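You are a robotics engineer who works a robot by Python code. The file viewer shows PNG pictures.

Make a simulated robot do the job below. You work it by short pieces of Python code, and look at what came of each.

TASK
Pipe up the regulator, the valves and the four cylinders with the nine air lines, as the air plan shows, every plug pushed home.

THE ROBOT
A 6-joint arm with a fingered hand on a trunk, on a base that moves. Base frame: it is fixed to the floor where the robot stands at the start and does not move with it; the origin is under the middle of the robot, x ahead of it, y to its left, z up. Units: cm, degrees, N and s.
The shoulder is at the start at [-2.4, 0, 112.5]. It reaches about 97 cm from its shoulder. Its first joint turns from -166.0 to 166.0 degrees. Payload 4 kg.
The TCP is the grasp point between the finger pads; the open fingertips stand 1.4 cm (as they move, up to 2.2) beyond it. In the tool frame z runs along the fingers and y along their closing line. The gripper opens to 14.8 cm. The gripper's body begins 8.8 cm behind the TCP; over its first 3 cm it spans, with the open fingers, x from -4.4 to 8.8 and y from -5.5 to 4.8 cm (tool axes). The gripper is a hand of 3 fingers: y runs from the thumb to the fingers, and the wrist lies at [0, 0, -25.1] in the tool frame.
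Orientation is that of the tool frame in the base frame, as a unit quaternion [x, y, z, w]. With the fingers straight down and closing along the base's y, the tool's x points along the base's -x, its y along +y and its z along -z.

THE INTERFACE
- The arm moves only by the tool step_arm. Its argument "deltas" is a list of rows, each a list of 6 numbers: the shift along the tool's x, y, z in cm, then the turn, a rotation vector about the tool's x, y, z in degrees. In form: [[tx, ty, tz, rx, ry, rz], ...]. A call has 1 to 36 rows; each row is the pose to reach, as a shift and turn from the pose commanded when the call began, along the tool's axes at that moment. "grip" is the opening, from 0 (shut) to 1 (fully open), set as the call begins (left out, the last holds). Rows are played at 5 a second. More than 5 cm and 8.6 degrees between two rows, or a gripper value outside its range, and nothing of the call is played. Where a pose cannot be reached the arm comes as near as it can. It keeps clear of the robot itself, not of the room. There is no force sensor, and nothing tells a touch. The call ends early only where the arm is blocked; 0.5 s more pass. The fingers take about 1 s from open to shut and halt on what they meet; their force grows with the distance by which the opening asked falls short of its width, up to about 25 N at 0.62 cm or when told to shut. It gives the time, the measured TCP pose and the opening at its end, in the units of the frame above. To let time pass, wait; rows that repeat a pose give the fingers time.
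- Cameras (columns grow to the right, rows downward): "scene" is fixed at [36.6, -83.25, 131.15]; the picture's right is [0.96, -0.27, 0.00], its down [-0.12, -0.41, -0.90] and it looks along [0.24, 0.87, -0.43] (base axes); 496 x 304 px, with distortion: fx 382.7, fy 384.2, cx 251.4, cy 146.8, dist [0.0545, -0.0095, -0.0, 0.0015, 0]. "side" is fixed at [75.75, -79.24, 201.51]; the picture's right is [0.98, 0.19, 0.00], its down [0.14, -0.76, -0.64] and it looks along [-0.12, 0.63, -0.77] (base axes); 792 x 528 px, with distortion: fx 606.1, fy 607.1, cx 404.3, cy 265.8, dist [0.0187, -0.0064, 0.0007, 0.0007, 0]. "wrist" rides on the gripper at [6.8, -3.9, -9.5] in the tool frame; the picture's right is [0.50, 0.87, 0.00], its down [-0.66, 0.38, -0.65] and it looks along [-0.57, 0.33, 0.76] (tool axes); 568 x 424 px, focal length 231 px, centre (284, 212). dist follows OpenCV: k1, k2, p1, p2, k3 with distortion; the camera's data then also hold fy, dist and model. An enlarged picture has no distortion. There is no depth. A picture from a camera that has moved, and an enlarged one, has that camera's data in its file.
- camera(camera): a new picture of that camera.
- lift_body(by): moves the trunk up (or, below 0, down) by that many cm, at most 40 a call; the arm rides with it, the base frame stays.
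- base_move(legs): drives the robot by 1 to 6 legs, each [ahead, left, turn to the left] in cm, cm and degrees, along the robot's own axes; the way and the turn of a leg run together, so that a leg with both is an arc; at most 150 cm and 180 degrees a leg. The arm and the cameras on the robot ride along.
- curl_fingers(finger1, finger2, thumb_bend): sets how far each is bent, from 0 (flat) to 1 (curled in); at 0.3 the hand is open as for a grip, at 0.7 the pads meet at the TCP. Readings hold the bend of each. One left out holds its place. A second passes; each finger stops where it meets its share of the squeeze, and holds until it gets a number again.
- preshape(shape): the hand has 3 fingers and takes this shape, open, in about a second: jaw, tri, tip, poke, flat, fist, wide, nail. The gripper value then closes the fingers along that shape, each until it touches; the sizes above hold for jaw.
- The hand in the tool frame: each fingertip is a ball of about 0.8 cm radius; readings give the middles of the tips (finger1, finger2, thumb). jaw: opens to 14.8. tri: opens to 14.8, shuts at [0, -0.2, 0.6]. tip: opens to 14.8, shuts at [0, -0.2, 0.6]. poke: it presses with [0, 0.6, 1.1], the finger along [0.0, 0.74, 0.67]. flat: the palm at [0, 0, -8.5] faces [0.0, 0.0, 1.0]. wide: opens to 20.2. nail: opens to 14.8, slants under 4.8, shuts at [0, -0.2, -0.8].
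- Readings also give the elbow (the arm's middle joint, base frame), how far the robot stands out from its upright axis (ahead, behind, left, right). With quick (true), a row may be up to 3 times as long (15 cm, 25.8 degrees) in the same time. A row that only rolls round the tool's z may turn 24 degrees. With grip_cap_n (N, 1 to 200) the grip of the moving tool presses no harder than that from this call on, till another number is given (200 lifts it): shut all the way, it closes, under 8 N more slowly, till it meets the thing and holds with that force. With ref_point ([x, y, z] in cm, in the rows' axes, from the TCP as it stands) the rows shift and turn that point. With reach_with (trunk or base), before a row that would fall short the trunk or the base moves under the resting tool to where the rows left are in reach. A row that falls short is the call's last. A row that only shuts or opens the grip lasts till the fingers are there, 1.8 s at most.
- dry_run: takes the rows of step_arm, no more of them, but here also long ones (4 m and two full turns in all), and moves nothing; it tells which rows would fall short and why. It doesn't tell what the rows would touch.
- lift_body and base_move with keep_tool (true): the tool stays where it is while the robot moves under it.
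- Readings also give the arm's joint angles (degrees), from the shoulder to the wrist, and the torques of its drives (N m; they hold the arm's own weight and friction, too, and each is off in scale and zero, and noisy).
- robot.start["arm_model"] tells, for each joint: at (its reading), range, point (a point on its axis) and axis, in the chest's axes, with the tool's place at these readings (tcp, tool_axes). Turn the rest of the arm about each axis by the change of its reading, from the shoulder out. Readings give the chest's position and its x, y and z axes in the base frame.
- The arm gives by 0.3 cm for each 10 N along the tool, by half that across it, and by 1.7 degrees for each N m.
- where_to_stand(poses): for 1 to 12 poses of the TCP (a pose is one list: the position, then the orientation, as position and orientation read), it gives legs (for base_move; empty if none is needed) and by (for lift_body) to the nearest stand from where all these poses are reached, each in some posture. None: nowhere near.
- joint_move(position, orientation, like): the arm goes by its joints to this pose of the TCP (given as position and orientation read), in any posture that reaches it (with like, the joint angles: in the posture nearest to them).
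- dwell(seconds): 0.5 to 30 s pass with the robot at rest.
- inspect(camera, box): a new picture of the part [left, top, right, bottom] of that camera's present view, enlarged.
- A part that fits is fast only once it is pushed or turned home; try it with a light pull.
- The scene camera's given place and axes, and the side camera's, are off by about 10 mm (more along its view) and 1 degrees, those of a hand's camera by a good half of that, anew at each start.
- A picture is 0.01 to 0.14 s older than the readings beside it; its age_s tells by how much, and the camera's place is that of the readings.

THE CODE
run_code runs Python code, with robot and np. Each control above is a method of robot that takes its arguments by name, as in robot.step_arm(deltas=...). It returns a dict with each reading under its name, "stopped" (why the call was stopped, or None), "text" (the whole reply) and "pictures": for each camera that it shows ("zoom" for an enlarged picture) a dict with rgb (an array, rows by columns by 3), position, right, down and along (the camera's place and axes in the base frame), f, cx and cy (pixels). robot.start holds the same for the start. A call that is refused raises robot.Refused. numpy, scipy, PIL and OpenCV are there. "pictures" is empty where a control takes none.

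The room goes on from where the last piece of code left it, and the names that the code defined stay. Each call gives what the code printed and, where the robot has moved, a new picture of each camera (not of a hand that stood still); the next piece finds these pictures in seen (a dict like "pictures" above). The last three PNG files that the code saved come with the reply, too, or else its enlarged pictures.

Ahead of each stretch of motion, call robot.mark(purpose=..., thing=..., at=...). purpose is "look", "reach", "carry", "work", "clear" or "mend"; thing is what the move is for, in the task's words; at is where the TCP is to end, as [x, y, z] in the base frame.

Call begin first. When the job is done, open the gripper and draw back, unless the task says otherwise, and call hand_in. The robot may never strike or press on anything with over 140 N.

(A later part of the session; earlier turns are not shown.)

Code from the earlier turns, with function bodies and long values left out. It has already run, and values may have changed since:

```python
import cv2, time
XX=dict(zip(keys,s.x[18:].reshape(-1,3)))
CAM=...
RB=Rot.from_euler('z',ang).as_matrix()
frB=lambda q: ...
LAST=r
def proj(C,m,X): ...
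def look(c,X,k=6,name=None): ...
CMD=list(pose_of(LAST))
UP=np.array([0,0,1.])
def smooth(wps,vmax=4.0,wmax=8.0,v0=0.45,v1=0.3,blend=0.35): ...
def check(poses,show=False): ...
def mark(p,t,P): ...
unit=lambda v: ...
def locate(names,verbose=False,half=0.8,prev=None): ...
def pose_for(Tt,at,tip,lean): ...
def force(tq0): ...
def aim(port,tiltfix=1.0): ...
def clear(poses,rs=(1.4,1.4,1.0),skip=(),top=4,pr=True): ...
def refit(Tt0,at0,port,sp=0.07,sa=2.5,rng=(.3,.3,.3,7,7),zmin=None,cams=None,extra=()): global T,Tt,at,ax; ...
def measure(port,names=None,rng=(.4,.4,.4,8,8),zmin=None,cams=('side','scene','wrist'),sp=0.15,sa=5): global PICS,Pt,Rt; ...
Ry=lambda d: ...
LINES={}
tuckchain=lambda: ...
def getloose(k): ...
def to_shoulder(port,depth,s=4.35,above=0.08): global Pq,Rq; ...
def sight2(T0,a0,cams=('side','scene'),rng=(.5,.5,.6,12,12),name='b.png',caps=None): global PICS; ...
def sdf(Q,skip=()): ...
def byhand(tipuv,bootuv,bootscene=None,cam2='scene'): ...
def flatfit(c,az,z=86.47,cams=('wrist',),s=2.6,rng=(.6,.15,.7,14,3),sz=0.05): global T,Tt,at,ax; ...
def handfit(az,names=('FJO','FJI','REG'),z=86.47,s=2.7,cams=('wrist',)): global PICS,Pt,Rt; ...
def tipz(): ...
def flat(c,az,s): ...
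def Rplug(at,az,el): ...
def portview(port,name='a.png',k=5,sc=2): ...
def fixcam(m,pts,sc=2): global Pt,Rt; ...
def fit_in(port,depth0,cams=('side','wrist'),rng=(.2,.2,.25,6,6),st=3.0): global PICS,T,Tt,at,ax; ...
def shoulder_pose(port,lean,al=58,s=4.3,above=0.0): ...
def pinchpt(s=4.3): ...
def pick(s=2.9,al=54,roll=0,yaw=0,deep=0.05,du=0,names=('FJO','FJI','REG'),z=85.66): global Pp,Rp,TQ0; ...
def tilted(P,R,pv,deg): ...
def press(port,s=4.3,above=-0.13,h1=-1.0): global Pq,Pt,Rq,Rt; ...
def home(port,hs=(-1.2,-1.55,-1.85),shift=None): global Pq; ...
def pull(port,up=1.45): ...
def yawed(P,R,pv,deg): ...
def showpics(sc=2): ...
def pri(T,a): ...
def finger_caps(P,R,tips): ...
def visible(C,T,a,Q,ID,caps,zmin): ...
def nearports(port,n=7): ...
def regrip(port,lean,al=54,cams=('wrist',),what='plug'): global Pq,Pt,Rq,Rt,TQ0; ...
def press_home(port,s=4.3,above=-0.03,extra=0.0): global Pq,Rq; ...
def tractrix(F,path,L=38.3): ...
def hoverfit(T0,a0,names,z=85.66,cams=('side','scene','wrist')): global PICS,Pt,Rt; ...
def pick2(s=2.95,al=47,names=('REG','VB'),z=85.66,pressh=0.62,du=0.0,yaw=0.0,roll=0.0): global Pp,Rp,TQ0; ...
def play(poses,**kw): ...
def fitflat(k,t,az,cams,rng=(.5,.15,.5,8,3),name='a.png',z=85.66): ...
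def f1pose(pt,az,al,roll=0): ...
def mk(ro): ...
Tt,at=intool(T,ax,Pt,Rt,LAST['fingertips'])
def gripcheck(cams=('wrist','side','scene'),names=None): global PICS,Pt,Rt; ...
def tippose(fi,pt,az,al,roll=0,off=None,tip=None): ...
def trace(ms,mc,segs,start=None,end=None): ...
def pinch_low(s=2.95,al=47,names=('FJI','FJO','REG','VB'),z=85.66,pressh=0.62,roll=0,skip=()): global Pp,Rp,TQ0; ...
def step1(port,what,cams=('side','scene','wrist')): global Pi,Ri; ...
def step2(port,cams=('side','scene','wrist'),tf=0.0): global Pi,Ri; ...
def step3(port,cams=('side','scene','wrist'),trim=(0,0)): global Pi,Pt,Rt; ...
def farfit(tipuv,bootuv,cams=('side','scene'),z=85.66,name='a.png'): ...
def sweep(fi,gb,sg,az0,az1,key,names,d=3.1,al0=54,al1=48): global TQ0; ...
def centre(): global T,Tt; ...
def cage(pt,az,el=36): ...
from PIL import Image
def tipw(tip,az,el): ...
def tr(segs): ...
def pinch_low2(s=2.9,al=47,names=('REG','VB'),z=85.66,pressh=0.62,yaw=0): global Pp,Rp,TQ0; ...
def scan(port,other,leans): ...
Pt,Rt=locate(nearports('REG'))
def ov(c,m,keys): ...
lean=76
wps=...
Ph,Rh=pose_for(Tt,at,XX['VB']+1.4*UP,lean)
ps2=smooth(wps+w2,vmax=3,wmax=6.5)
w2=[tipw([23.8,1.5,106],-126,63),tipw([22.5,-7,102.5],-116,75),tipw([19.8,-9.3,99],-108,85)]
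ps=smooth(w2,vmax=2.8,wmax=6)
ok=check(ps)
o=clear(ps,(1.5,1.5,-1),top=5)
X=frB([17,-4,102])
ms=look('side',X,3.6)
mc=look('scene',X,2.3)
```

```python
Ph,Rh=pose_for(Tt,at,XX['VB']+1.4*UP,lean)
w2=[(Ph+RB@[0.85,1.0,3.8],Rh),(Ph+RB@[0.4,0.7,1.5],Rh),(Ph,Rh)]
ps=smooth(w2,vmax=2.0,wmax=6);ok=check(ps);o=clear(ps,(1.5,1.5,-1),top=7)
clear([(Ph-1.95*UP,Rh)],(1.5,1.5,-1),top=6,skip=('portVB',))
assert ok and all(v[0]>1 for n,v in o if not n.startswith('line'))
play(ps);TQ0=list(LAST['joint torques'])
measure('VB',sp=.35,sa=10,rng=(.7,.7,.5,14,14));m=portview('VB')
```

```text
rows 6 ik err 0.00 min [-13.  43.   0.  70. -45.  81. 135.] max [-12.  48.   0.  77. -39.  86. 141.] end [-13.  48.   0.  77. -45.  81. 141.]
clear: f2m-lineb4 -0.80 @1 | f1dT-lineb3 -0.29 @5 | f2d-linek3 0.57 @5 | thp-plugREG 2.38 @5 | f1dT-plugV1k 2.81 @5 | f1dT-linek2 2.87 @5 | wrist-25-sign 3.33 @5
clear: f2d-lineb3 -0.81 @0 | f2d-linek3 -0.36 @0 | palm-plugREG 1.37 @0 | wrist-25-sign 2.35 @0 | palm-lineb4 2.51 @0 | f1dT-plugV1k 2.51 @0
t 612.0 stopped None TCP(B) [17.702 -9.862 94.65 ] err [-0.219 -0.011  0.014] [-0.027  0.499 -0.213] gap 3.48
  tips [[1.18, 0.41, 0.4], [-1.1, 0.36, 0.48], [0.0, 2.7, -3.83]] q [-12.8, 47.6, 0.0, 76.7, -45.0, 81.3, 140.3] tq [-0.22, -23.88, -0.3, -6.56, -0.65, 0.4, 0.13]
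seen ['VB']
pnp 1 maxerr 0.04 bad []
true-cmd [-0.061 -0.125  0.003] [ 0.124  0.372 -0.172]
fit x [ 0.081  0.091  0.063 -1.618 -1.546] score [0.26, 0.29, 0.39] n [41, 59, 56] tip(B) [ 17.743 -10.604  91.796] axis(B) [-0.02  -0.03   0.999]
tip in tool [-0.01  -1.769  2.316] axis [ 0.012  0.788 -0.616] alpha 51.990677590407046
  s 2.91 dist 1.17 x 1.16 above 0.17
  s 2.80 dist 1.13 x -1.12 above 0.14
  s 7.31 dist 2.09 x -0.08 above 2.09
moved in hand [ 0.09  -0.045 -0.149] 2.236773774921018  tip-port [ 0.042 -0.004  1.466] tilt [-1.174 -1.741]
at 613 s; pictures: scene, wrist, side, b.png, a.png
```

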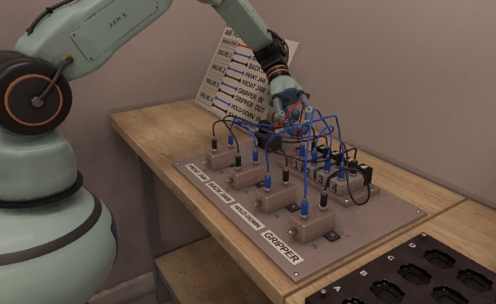

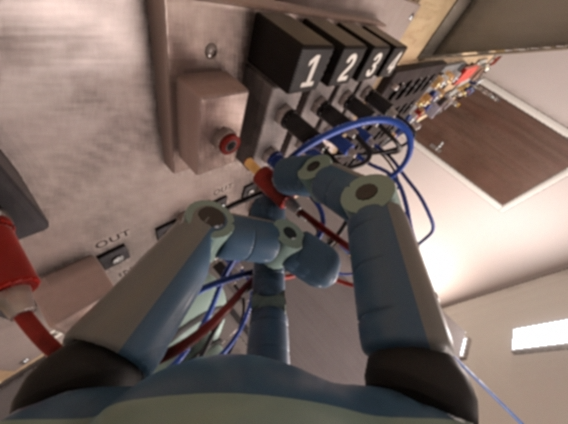

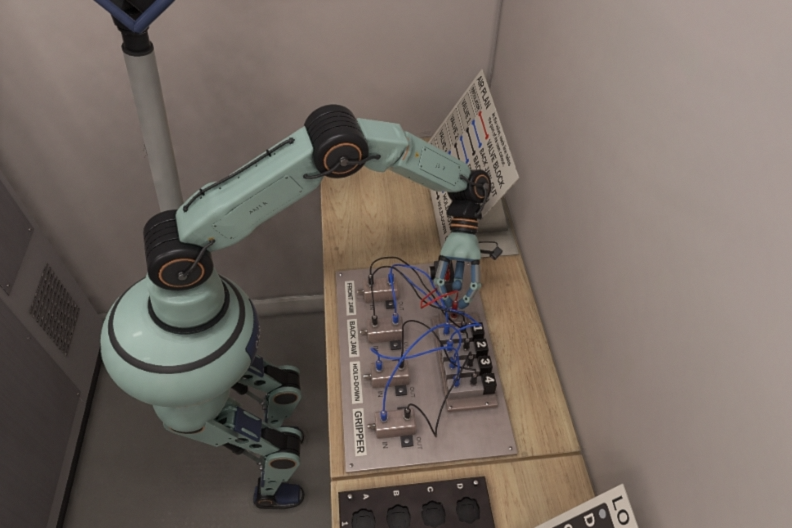

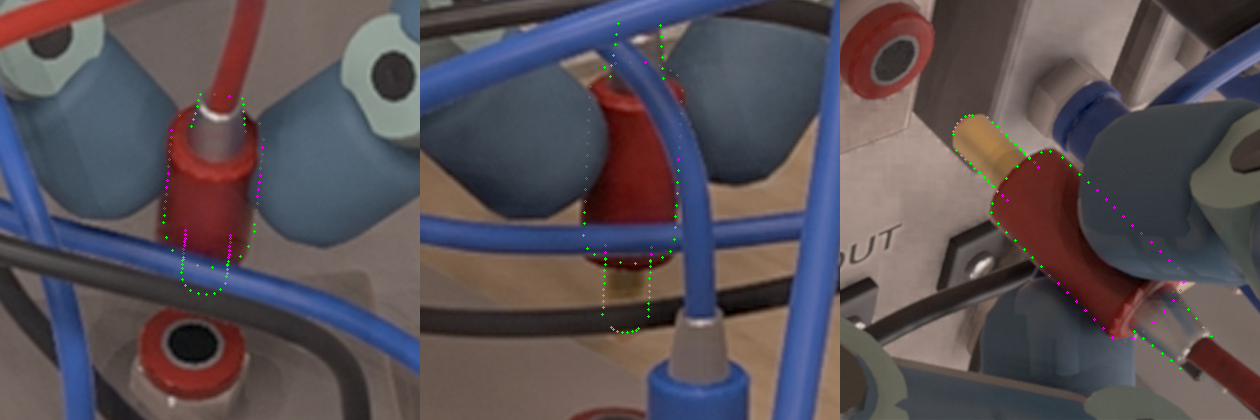

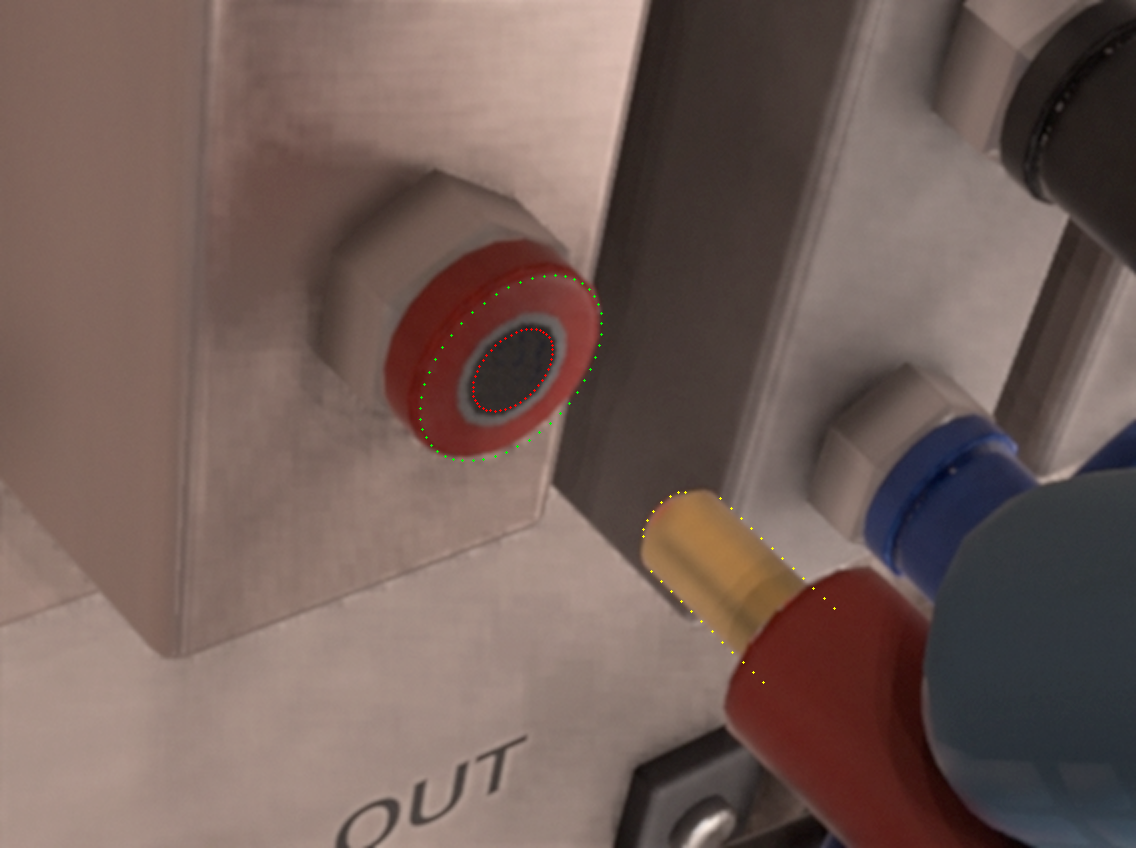

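```python
Pi,Ri=aim('VB');o=clear([(Pi-0.6*UP+(Pt-CMD[0]),Ri)],(1.5,1.5,-1),top=3,skip=('portVB','line'));assert o[0][1][0]>0.5
step1('VB','red line, second plug into the valve block')
```

```text
clear: palm-plugREG 1.13 @0 | wrist-25-sign 1.69 @0 | f1dT-sol1 2.47 @0
t 613.8 stopped None TCP(B) [17.66  -9.588 93.32 ] err [-0.277  0.173 -0.122] [0.269 0.429 0.336] gap 3.49
  tips [[1.18, 0.41, 0.4], [-1.1, 0.36, 0.48], [0.0, 2.7, -3.83]] q [-13.2, 49.9, 0.0, 75.6, -46.1, 82.1, 140.8] tq [-0.12, -23.69, -0.21, -6.31, -0.54, 0.4, 0.11]
[0.374 0.09  0.476]
seen []
true-cmd [-0.229 -0.181  0.034] [0.208 0.352 0.356]
fit x [-0.116 -0.096 -0.087 -0.174  1.596] score [0.22, 0.36, 0.4] n [44, 59, 55] tip(B) [ 17.41  -10.765  90.567] axis(B) [ 0.028 -0.005  1.   ]
tip in tool [-0.107 -1.749  2.481] axis [ 0.04   0.785 -0.619] alpha 51.77674580701681
  s 3.03 dist 1.21 x 1.17 above 0.30
  s 2.85 dist 1.14 x -1.11 above 0.26
  s 7.40 dist 2.21 x -0.19 above 2.20
moved in hand [-0.097  0.02   0.165] 1.6047971446275429  tip-port [-0.291 -0.165  0.238] tilt [ 1.58  -0.264]
at 614 s; pictures: scene, wrist, side, b.png, a.png
```

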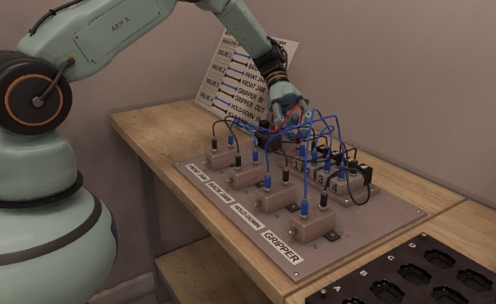

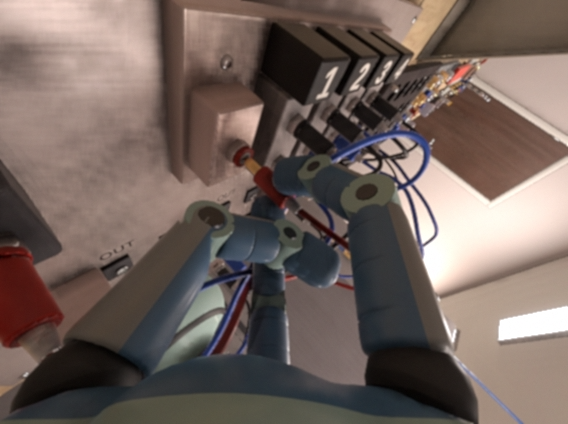

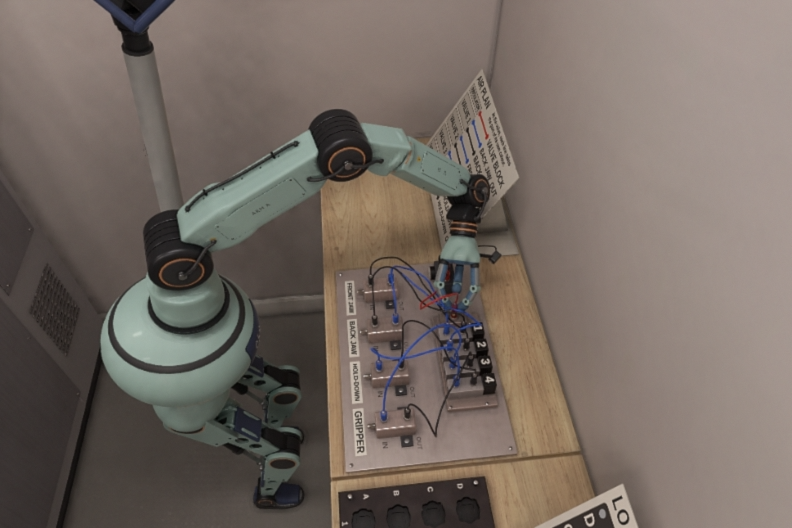

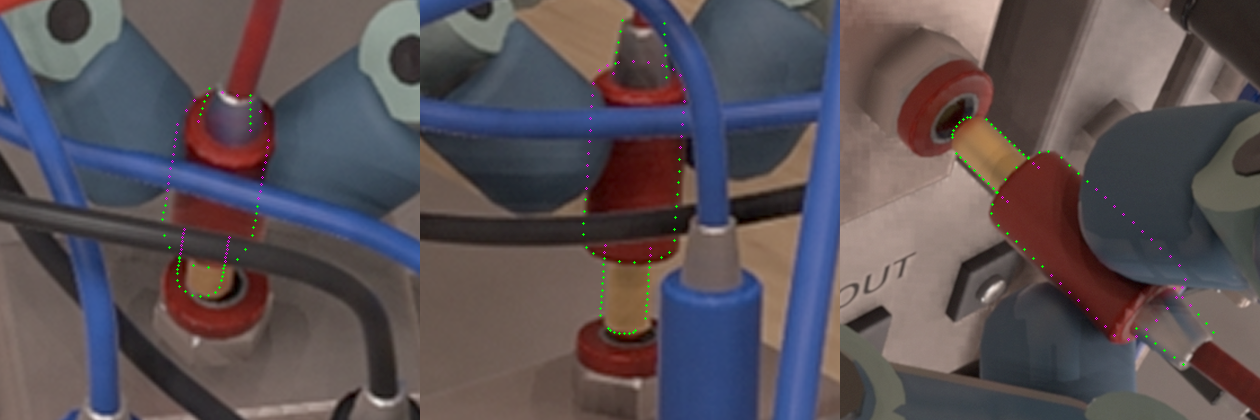

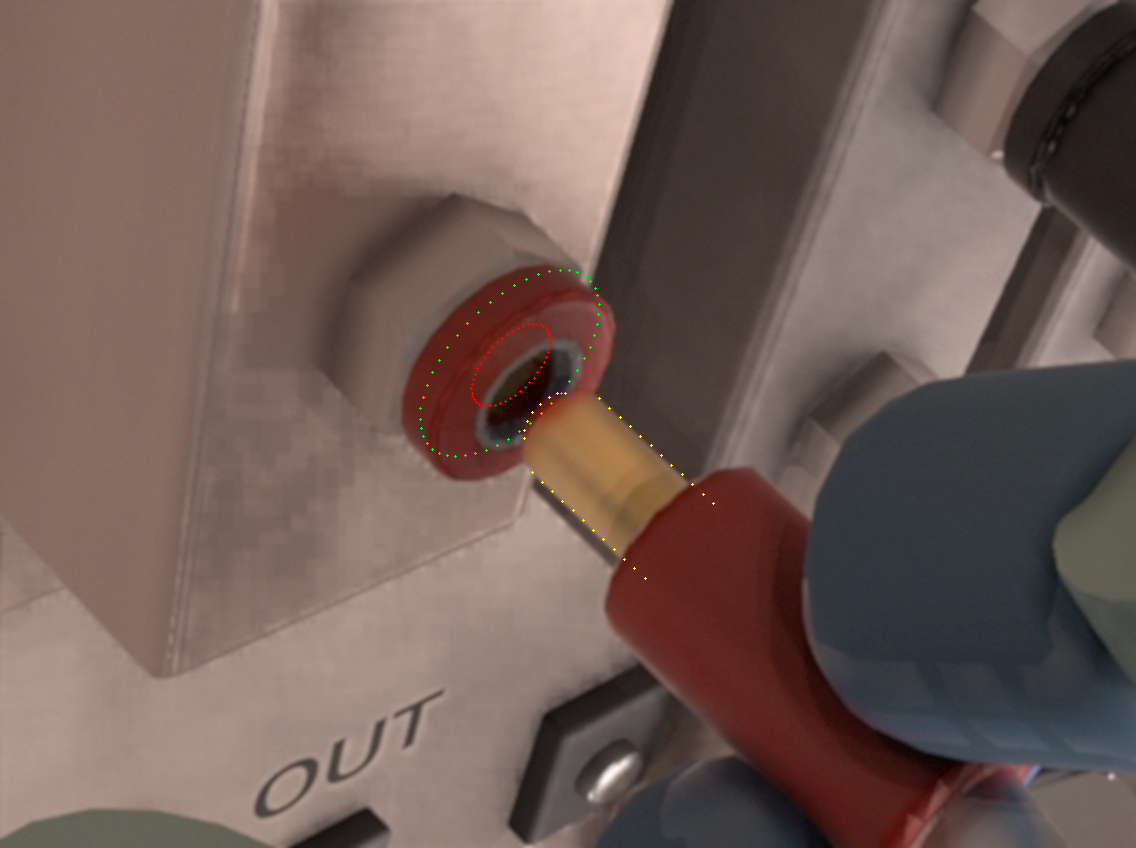

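```python
fixcam(m,{'VB':(529,395)})
refit(np.array([-0.04,-1.76,2.36]),unit(np.array([0.02,0.787,-0.617])),'VB',0.15,3,(.35,.35,.3,6,6),None,('side','scene','wrist'));m=portview('VB')
```

```text
{'VB': array([0.104, 0.041])} true-cmd [-0.279 -0.395  0.718]
fit x [ 0.051  0.055  0.027  0.474 -0.289] score [0.21, 0.21, 0.43] n [41, 57, 56] tip(B) [ 17.511 -10.86   91.346] axis(B) [0.003 0.007 1.   ]
tip in tool [ 0.009 -1.773  2.3  ] axis [ 0.013  0.783 -0.622] alpha 51.52490762109699
  s 2.91 dist 1.14 x 1.13 above 0.13
  s 2.79 dist 1.15 x -1.14 above 0.10
  s 7.32 dist 2.02 x -0.10 above 2.02
moved in hand [ 0.049 -0.013 -0.06 ] 0.5551240187400692  tip-port [-0.19  -0.259  1.016] tilt [0.198 0.393]
at 614 s; pictures: b.png, a.png
```

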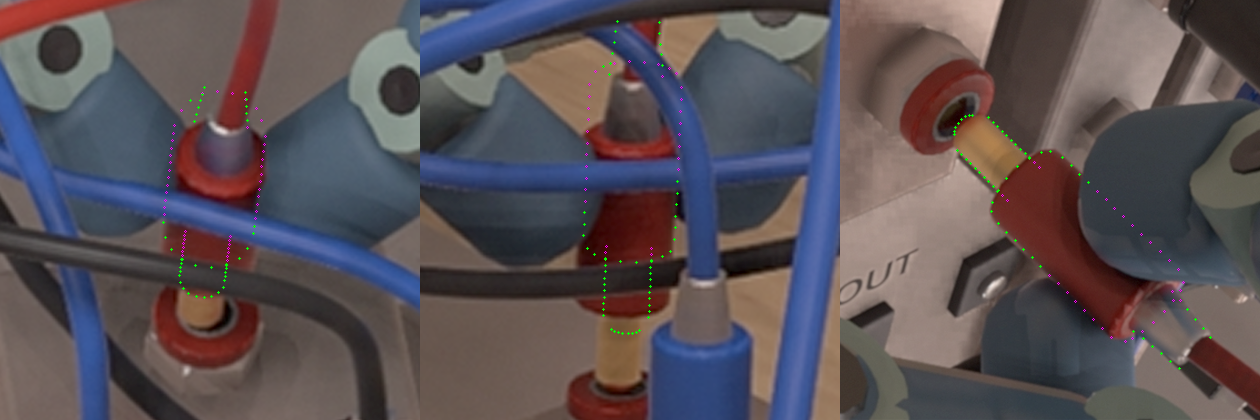

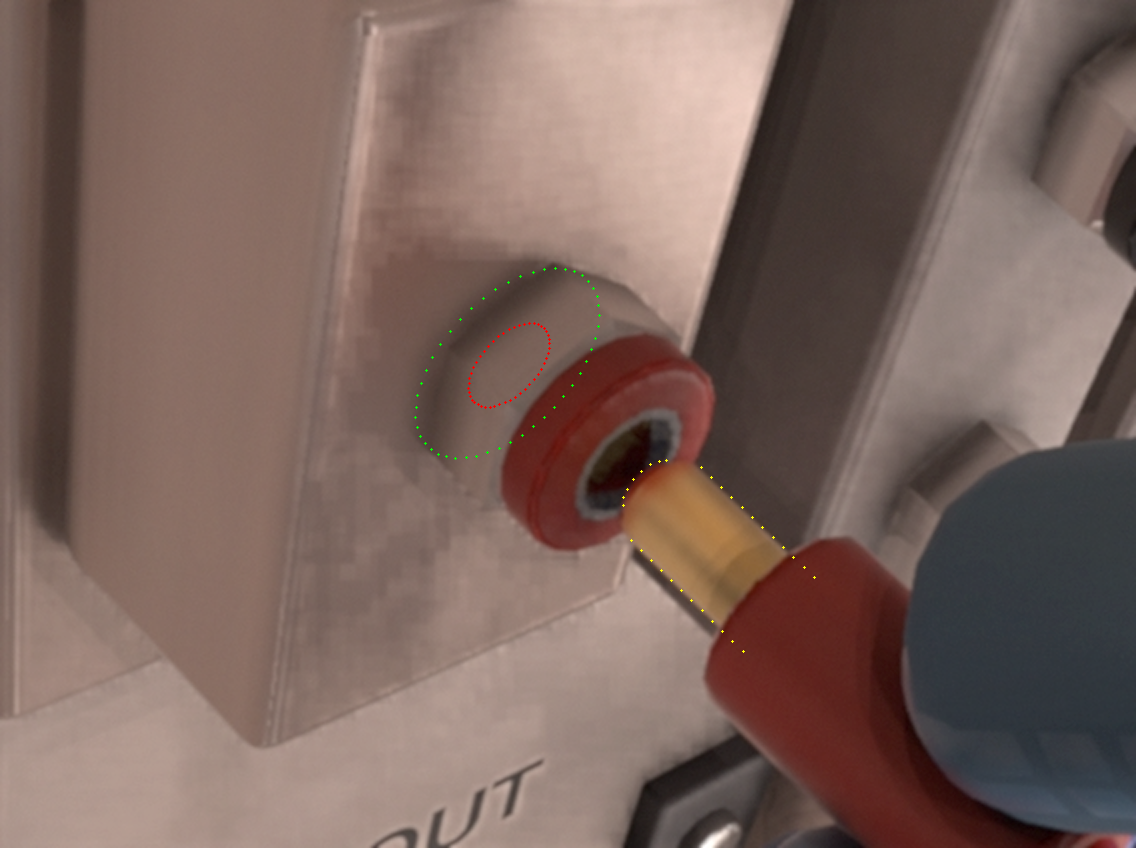

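```python
Pt,Rt=locate(nearports('VB'));fixcam(m,{'VB':(629.5,464.5)})
refit(np.array([-0.0,-1.77,2.32]),unit(np.array([0.015,0.785,-0.62])),'VB',0.15,3,(.35,.35,.3,6,6),None,('side','scene','wrist'));m=portview('VB')
```

```text
seen []
true-cmd [-0.229 -0.181  0.034] [0.208 0.352 0.356]
{'VB': array([-0.036, -0.062])} true-cmd [-0.142 -0.165 -0.144]
fit x [-0.042 -0.058 -0.022  1.263  1.113] score [0.4, 0.41, 0.43] n [42, 58, 56] tip(B) [ 17.557 -10.71   90.452] axis(B) [0.023 0.024 0.999]
tip in tool [-0.061 -1.732  2.401] axis [ 0.028  0.768 -0.64 ] alpha 50.207904003151754
  s 2.96 dist 1.17 x 1.16 above 0.17
  s 2.81 dist 1.13 x -1.12 above 0.14
  s 7.39 dist 1.95 x -0.15 above 1.95
moved in hand [-0.061  0.038  0.081] 1.683144920965839  tip-port [-0.144 -0.11   0.122] tilt [1.311 1.386]
at 614 s; pictures: b.png, a.png
```

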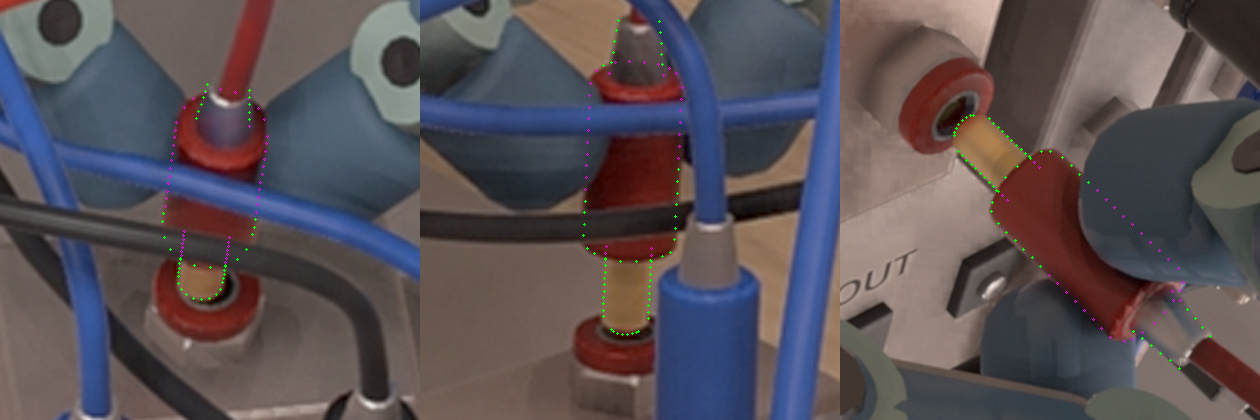

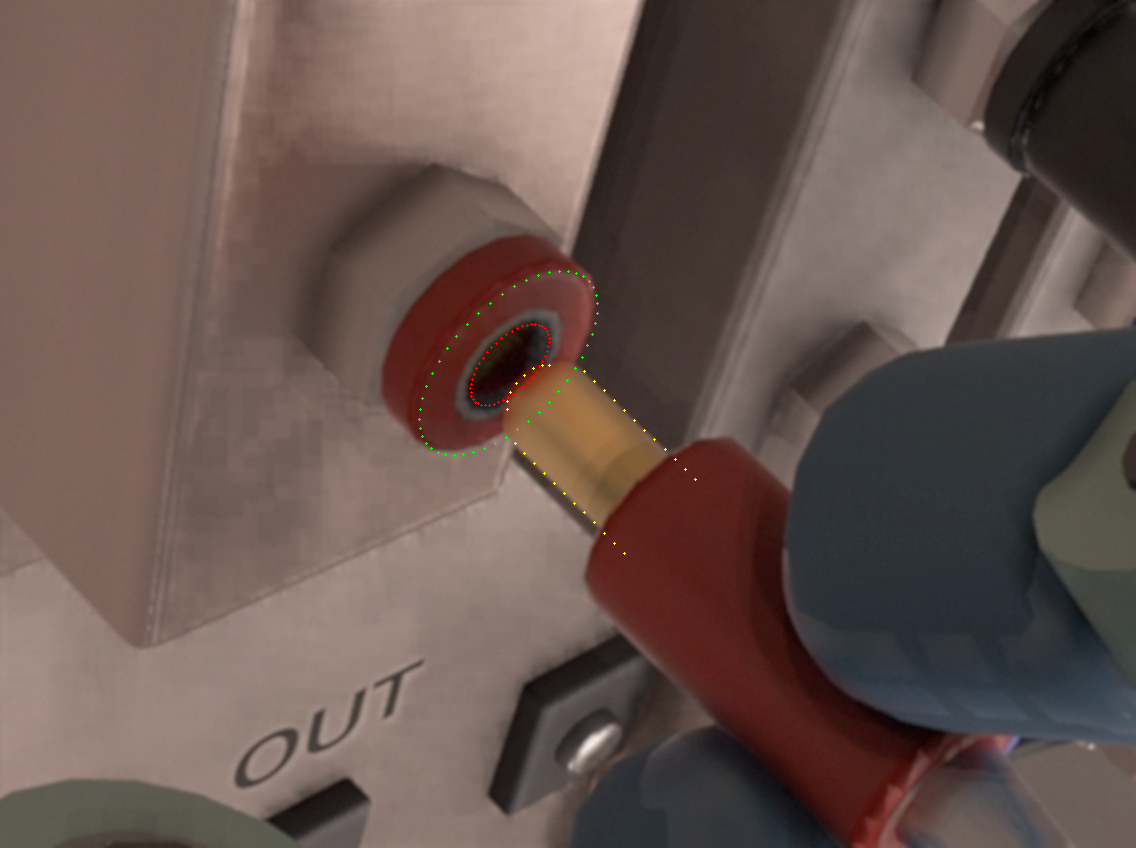

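```python
Pi,Ri=aim('VB',0.6)
play([(Pi+UP*h,Ri) for h in (0.15,0.05,-0.18)]);print(force(TQ0))
measure('VB',sp=.1,sa=3,rng=(.3,.3,.3,6,6),zmin=XX['VB'][2]+.08);m=portview('VB')
```

```text
t 614.8 stopped None TCP(B) [17.939 -9.872 93.05 ] err [-0.101 -0.177 -0.108] [-0.098  0.436  0.388] gap 3.49
  tips [[1.18, 0.41, 0.4], [-1.1, 0.36, 0.48], [0.0, 2.7, -3.83]] q [-13.1, 49.7, 0.0, 76.0, -46.0, 81.2, 141.2] tq [-0.17, -23.61, -0.41, -7.12, -0.59, 0.38, 0.11]
[-0.18  -0.471 -0.19 ]
seen []
true-cmd [-0.037 -0.24  -0.011] [-0.047  0.381  0.324]
fit x [-0.085 -0.106 -0.064  0.063  0.84 ] score [0.31, 0.42, 0.41] n [34, 49, 45] tip(B) [ 17.677 -10.778  90.23 ] axis(B) [0.025 0.015 1.   ]
tip in tool [-0.159 -1.706  2.529] axis [ 0.042  0.764 -0.643] alpha 49.95121549481516
  s 3.04 dist 1.24 x 1.21 above 0.27
  s 2.86 dist 1.09 x -1.06 above 0.24
  s 7.47 dist 2.03 x -0.15 above 2.03
moved in hand [-0.098  0.027  0.128] 0.8419569440736462  tip-port [-0.024 -0.177 -0.1  ] tilt [1.429 0.888]
at 615 s; pictures: scene, wrist, side, b.png, a.png
```

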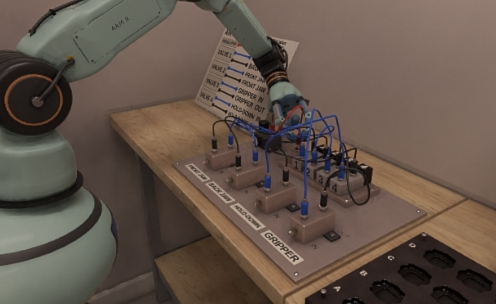

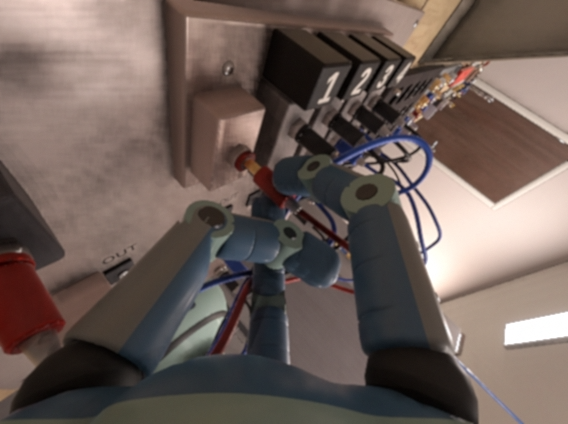

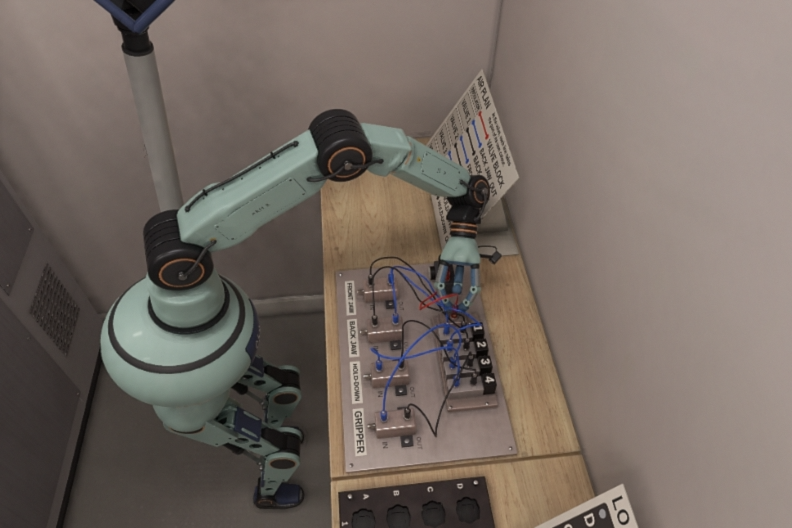

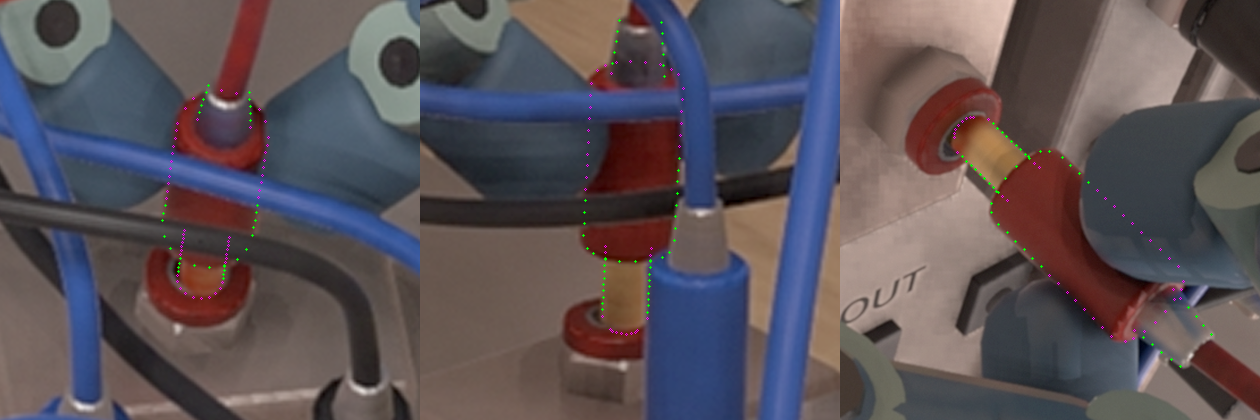

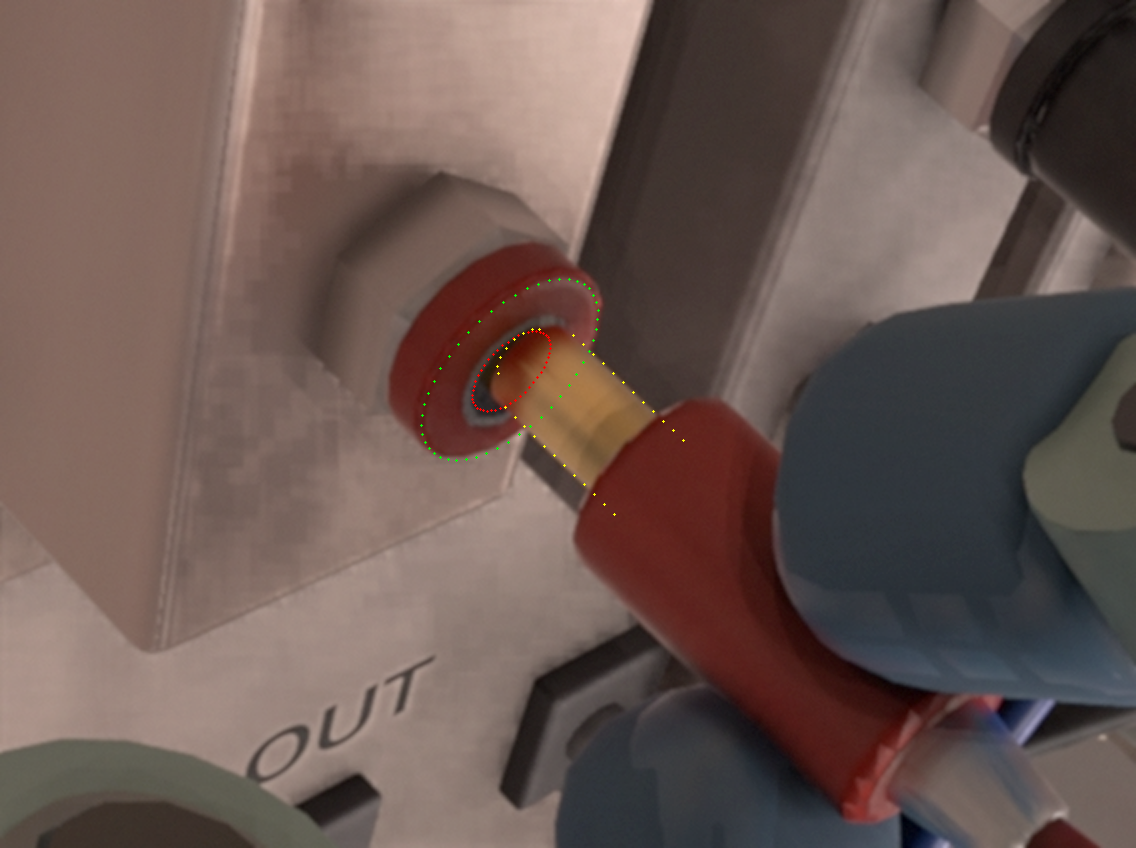

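```python
Pi=Pi+RB@[-0.03,0.16,0]
play([(Pi+UP*h,Ri) for h in (-0.15,-0.3,-0.58,-0.8)]);print(force(TQ0))
Pt,Rt=locate(nearports('VB'));T=Pt+Rt@Tt;ax=Rt@at;m=portview('VB')
```

```text
t 615.8 stopped None TCP(B) [17.845 -9.529 92.72 ] err [-0.165  0.005  0.182] [-0.011  0.359  0.287] gap 3.4
  tips [[1.19, 0.54, 0.56], [-1.06, 0.57, 0.49], [0.0, 2.7, -3.83]] q [-13.2, 50.2, 0.0, 75.8, -45.9, 81.0, 141.5] tq [-0.61, -21.14, -0.16, -5.7, 0.18, -0.27, 0.12]
[ 0.566 -0.904  4.778]
seen []
true-cmd [-0.109 -0.21   0.22 ] [-0.004  0.294  0.339]
at 616 s; pictures: scene, wrist, side, a.png
```

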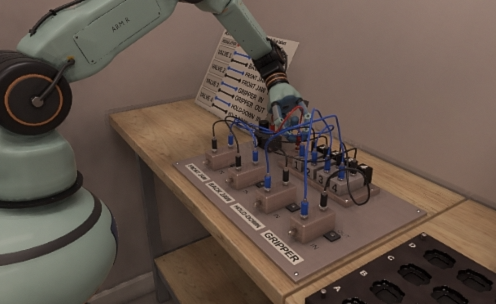

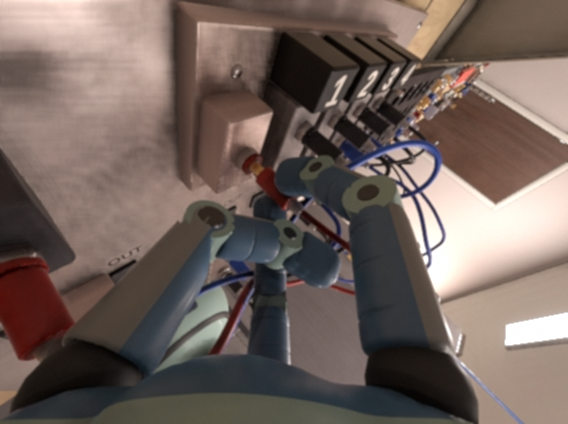

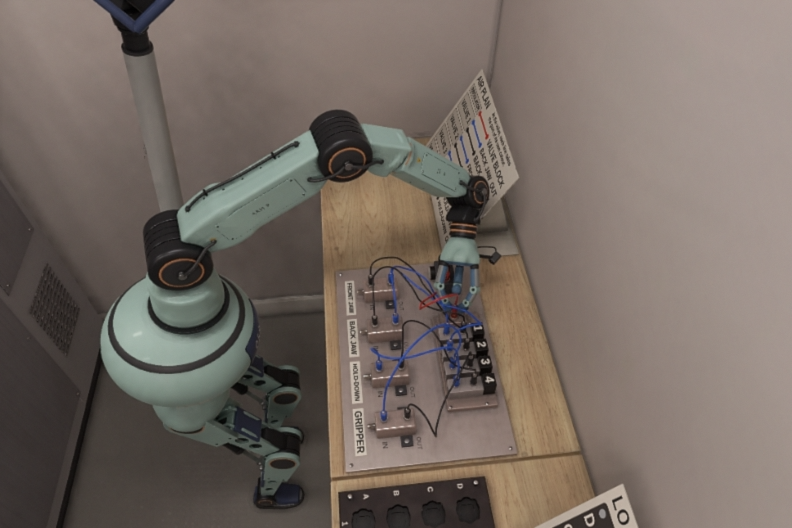

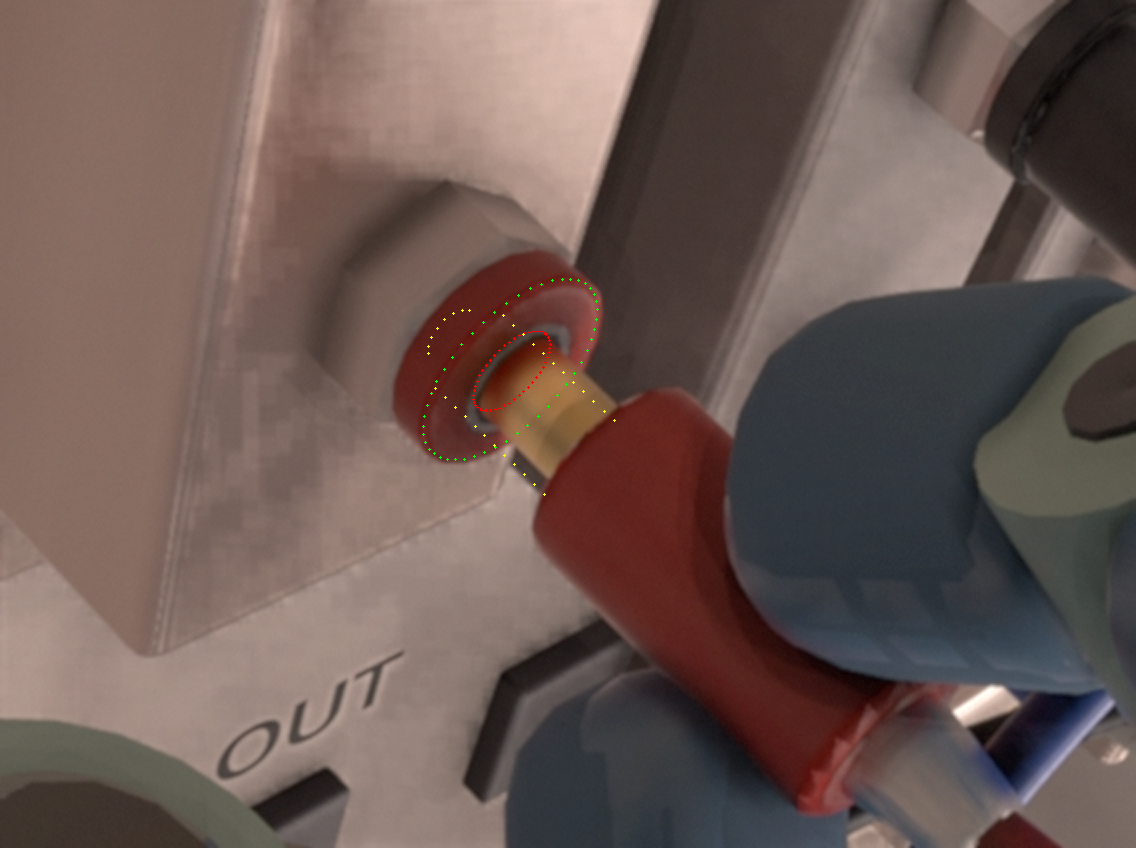

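```python
fixcam(m,{'VB':(519,378)});fit_in('VB',0.42,cams=('side','scene','wrist'))
```

```text
{'VB': array([-0.019, -0.018])} true-cmd [-0.091 -0.192  0.166]
fit x [-0.004 -0.019  0.045  0.421  0.421] score [0.27, 0.34, 0.4] n [30, 44, 42] tip(B) [ 17.673 -10.613  89.954] axis(B) [0.007 0.007 1.   ]
tip in tool [-0.07  -1.56   2.444] axis [ 0.028  0.772 -0.635] alpha 50.567610077770226
  s 2.85 dist 1.19 x 1.18 above 0.12
  s 2.86 dist 1.08 x -1.07 above 0.15
  s 7.28 dist 2.14 x -0.14 above 2.14
tip-port [-0.028 -0.013 -0.375] tilt [0.421 0.42 ]
at 616 s; pictures: b.png
```

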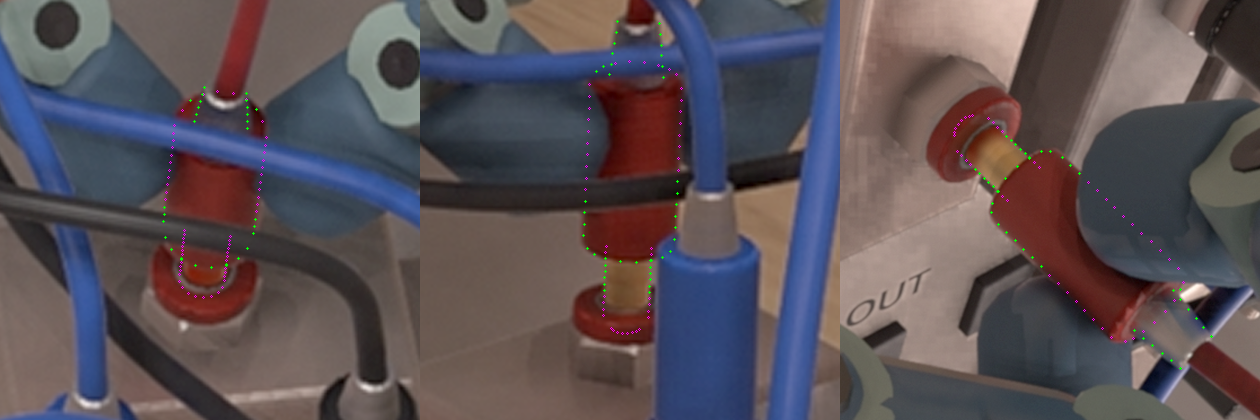

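```python
regrip('VB',lean,52,('side','scene','wrist'),'red line, second plug');m=portview('VB')
```

```text
rows 3 ik err 0.00 min [-13.  49.   0.  76. -46.  81. 139.] max [-13.  50.   0.  76. -46.  82. 141.] end [-13.  49.   0.  76. -46.  82. 139.]
clear: thp-plugREG 1.42 @0 | wrist-25-sign 2.17 @0 | f1dT-plugV1k 2.56 @0
t 616.9 None bend [0.64, 0.64, 0.99] tips [[1.67, 0.92, 0.66], [-1.71, 0.94, 0.61], [-0.04, 2.68, -3.58]] err [-0.051  0.033 -0.038] tq [-0.72, -22.71, 0.15, -6.68, -0.45, 0.28, 0.16]
t 618.0 stopped None TCP(B) [17.743 -9.864 94.03 ] err [-0.198 -0.059 -0.099] [-0.04   0.246  0.061] gap 3.27
  tips [[1.67, 0.92, 0.66], [-1.71, 0.94, 0.61], [0.06, 2.76, -3.51]] q [-13.3, 49.0, 0.0, 76.2, -46.5, 82.3, 139.1] tq [-0.47, -22.95, -0.16, -6.71, -0.65, 0.54, 0.14]
seen []
true-cmd [-0.209 -0.203  0.03 ] [0.02  0.372 0.086]
fit x [-0.044  0.01   0.025 -2.673  0.531] score [0.27, 0.43, 0.25] n [54, 65, 65] tip(B) [ 17.699 -10.588  89.981] axis(B) [ 0.009 -0.047  0.999]
tip in tool [ 0.134 -2.943  3.018] axis [ 0.014  0.814 -0.58 ] alpha 54.53965627115006
  s 4.54 dist 1.51 x 1.47 above -0.32
  s 4.53 dist 1.93 x -1.91 above -0.29
  s 8.43 dist 2.02 x -0.19 above 2.01
tip-port [-0.002  0.012 -0.348] tilt [ 0.531 -2.67 ]
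pinch point: s 4.30 above 0.02 side -0.19
at 618 s; pictures: scene, wrist, side, b.png, a.png
```

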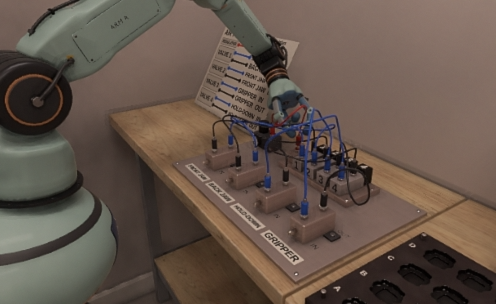

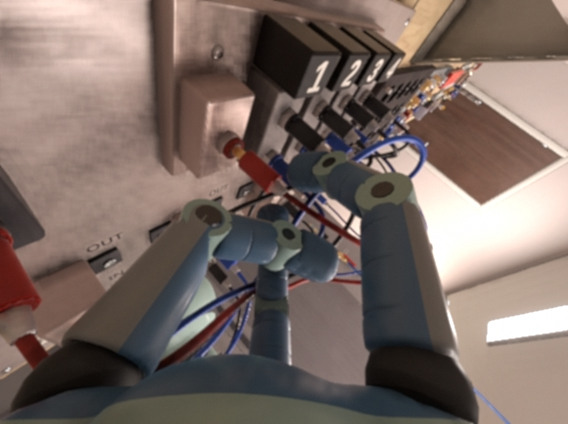

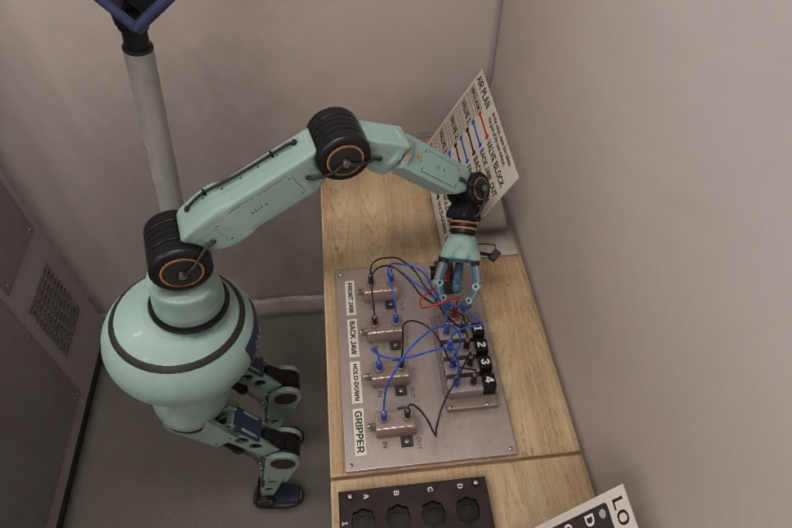

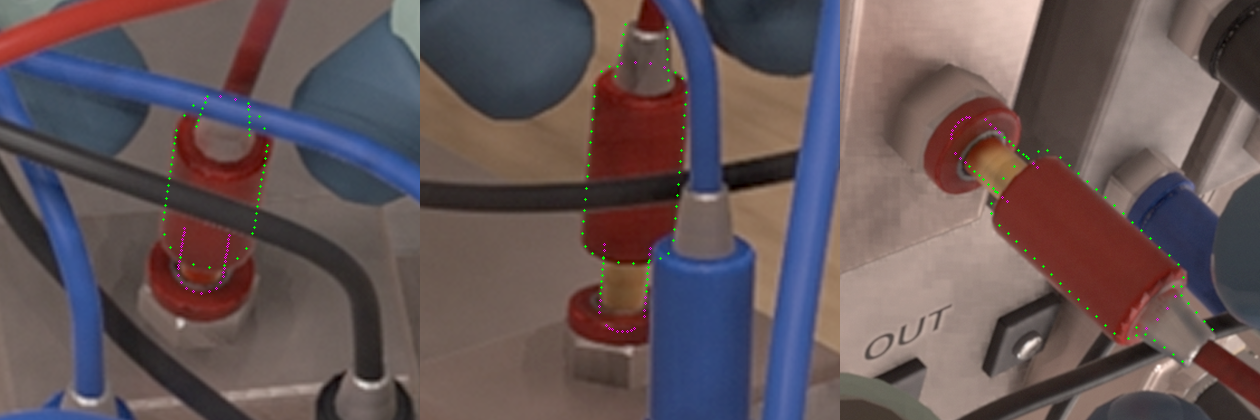

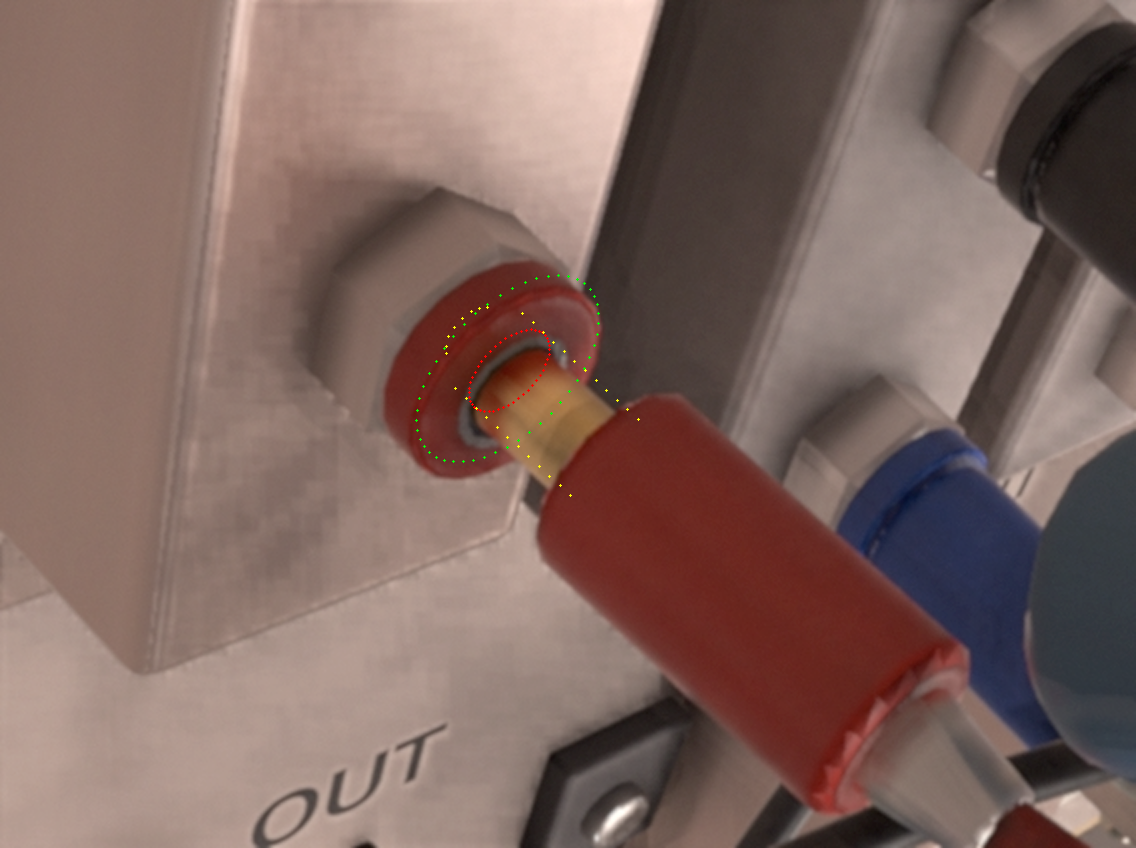

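```python
fixcam(m,{'VB':(513,390)});fit_in('VB',0.37,cams=('side','scene','wrist'),st=4.0);pinchpt()
X=XX['VB']+4*UP;ms=look('side',X,6);mc=look('scene',X,6)
Image.fromarray(cv2.resize((255*(ms['rgb']/255.)**0.8).astype('u1'),None,fx=1.5,fy=1.5,interpolation=cv2.INTER_CUBIC)).save('a.png');Image.fromarray(cv2.resize((255*(mc['rgb']/255.)**0.8).astype('u1'),None,fx=2,fy=2,interpolation=cv2.INTER_CUBIC)).save('c.png')
```

```text
{'VB': array([-0.007, -0.046])} true-cmd [-0.132 -0.22  -0.048]
fit x [-0.06   0.01   0.022 -2.918  0.744] score [0.28, 0.44, 0.38] n [54, 65, 65] tip(B) [ 17.695 -10.599  89.983] axis(B) [ 0.013 -0.051  0.999]
tip in tool [ 0.052 -2.872  2.98 ] axis [ 0.019  0.816 -0.578] alpha 54.7161942499947
  s 4.46 dist 1.56 x 1.53 above -0.30
  s 4.45 dist 1.87 x -1.85 above -0.27
  s 8.34 dist 2.05 x -0.15 above 2.04
tip-port [-0.005  0.001 -0.346] tilt [ 0.743 -2.914]
pinch point: s 4.22 above 0.05 side -0.13
at 618 s; pictures: b.png, a.png, c.png
```

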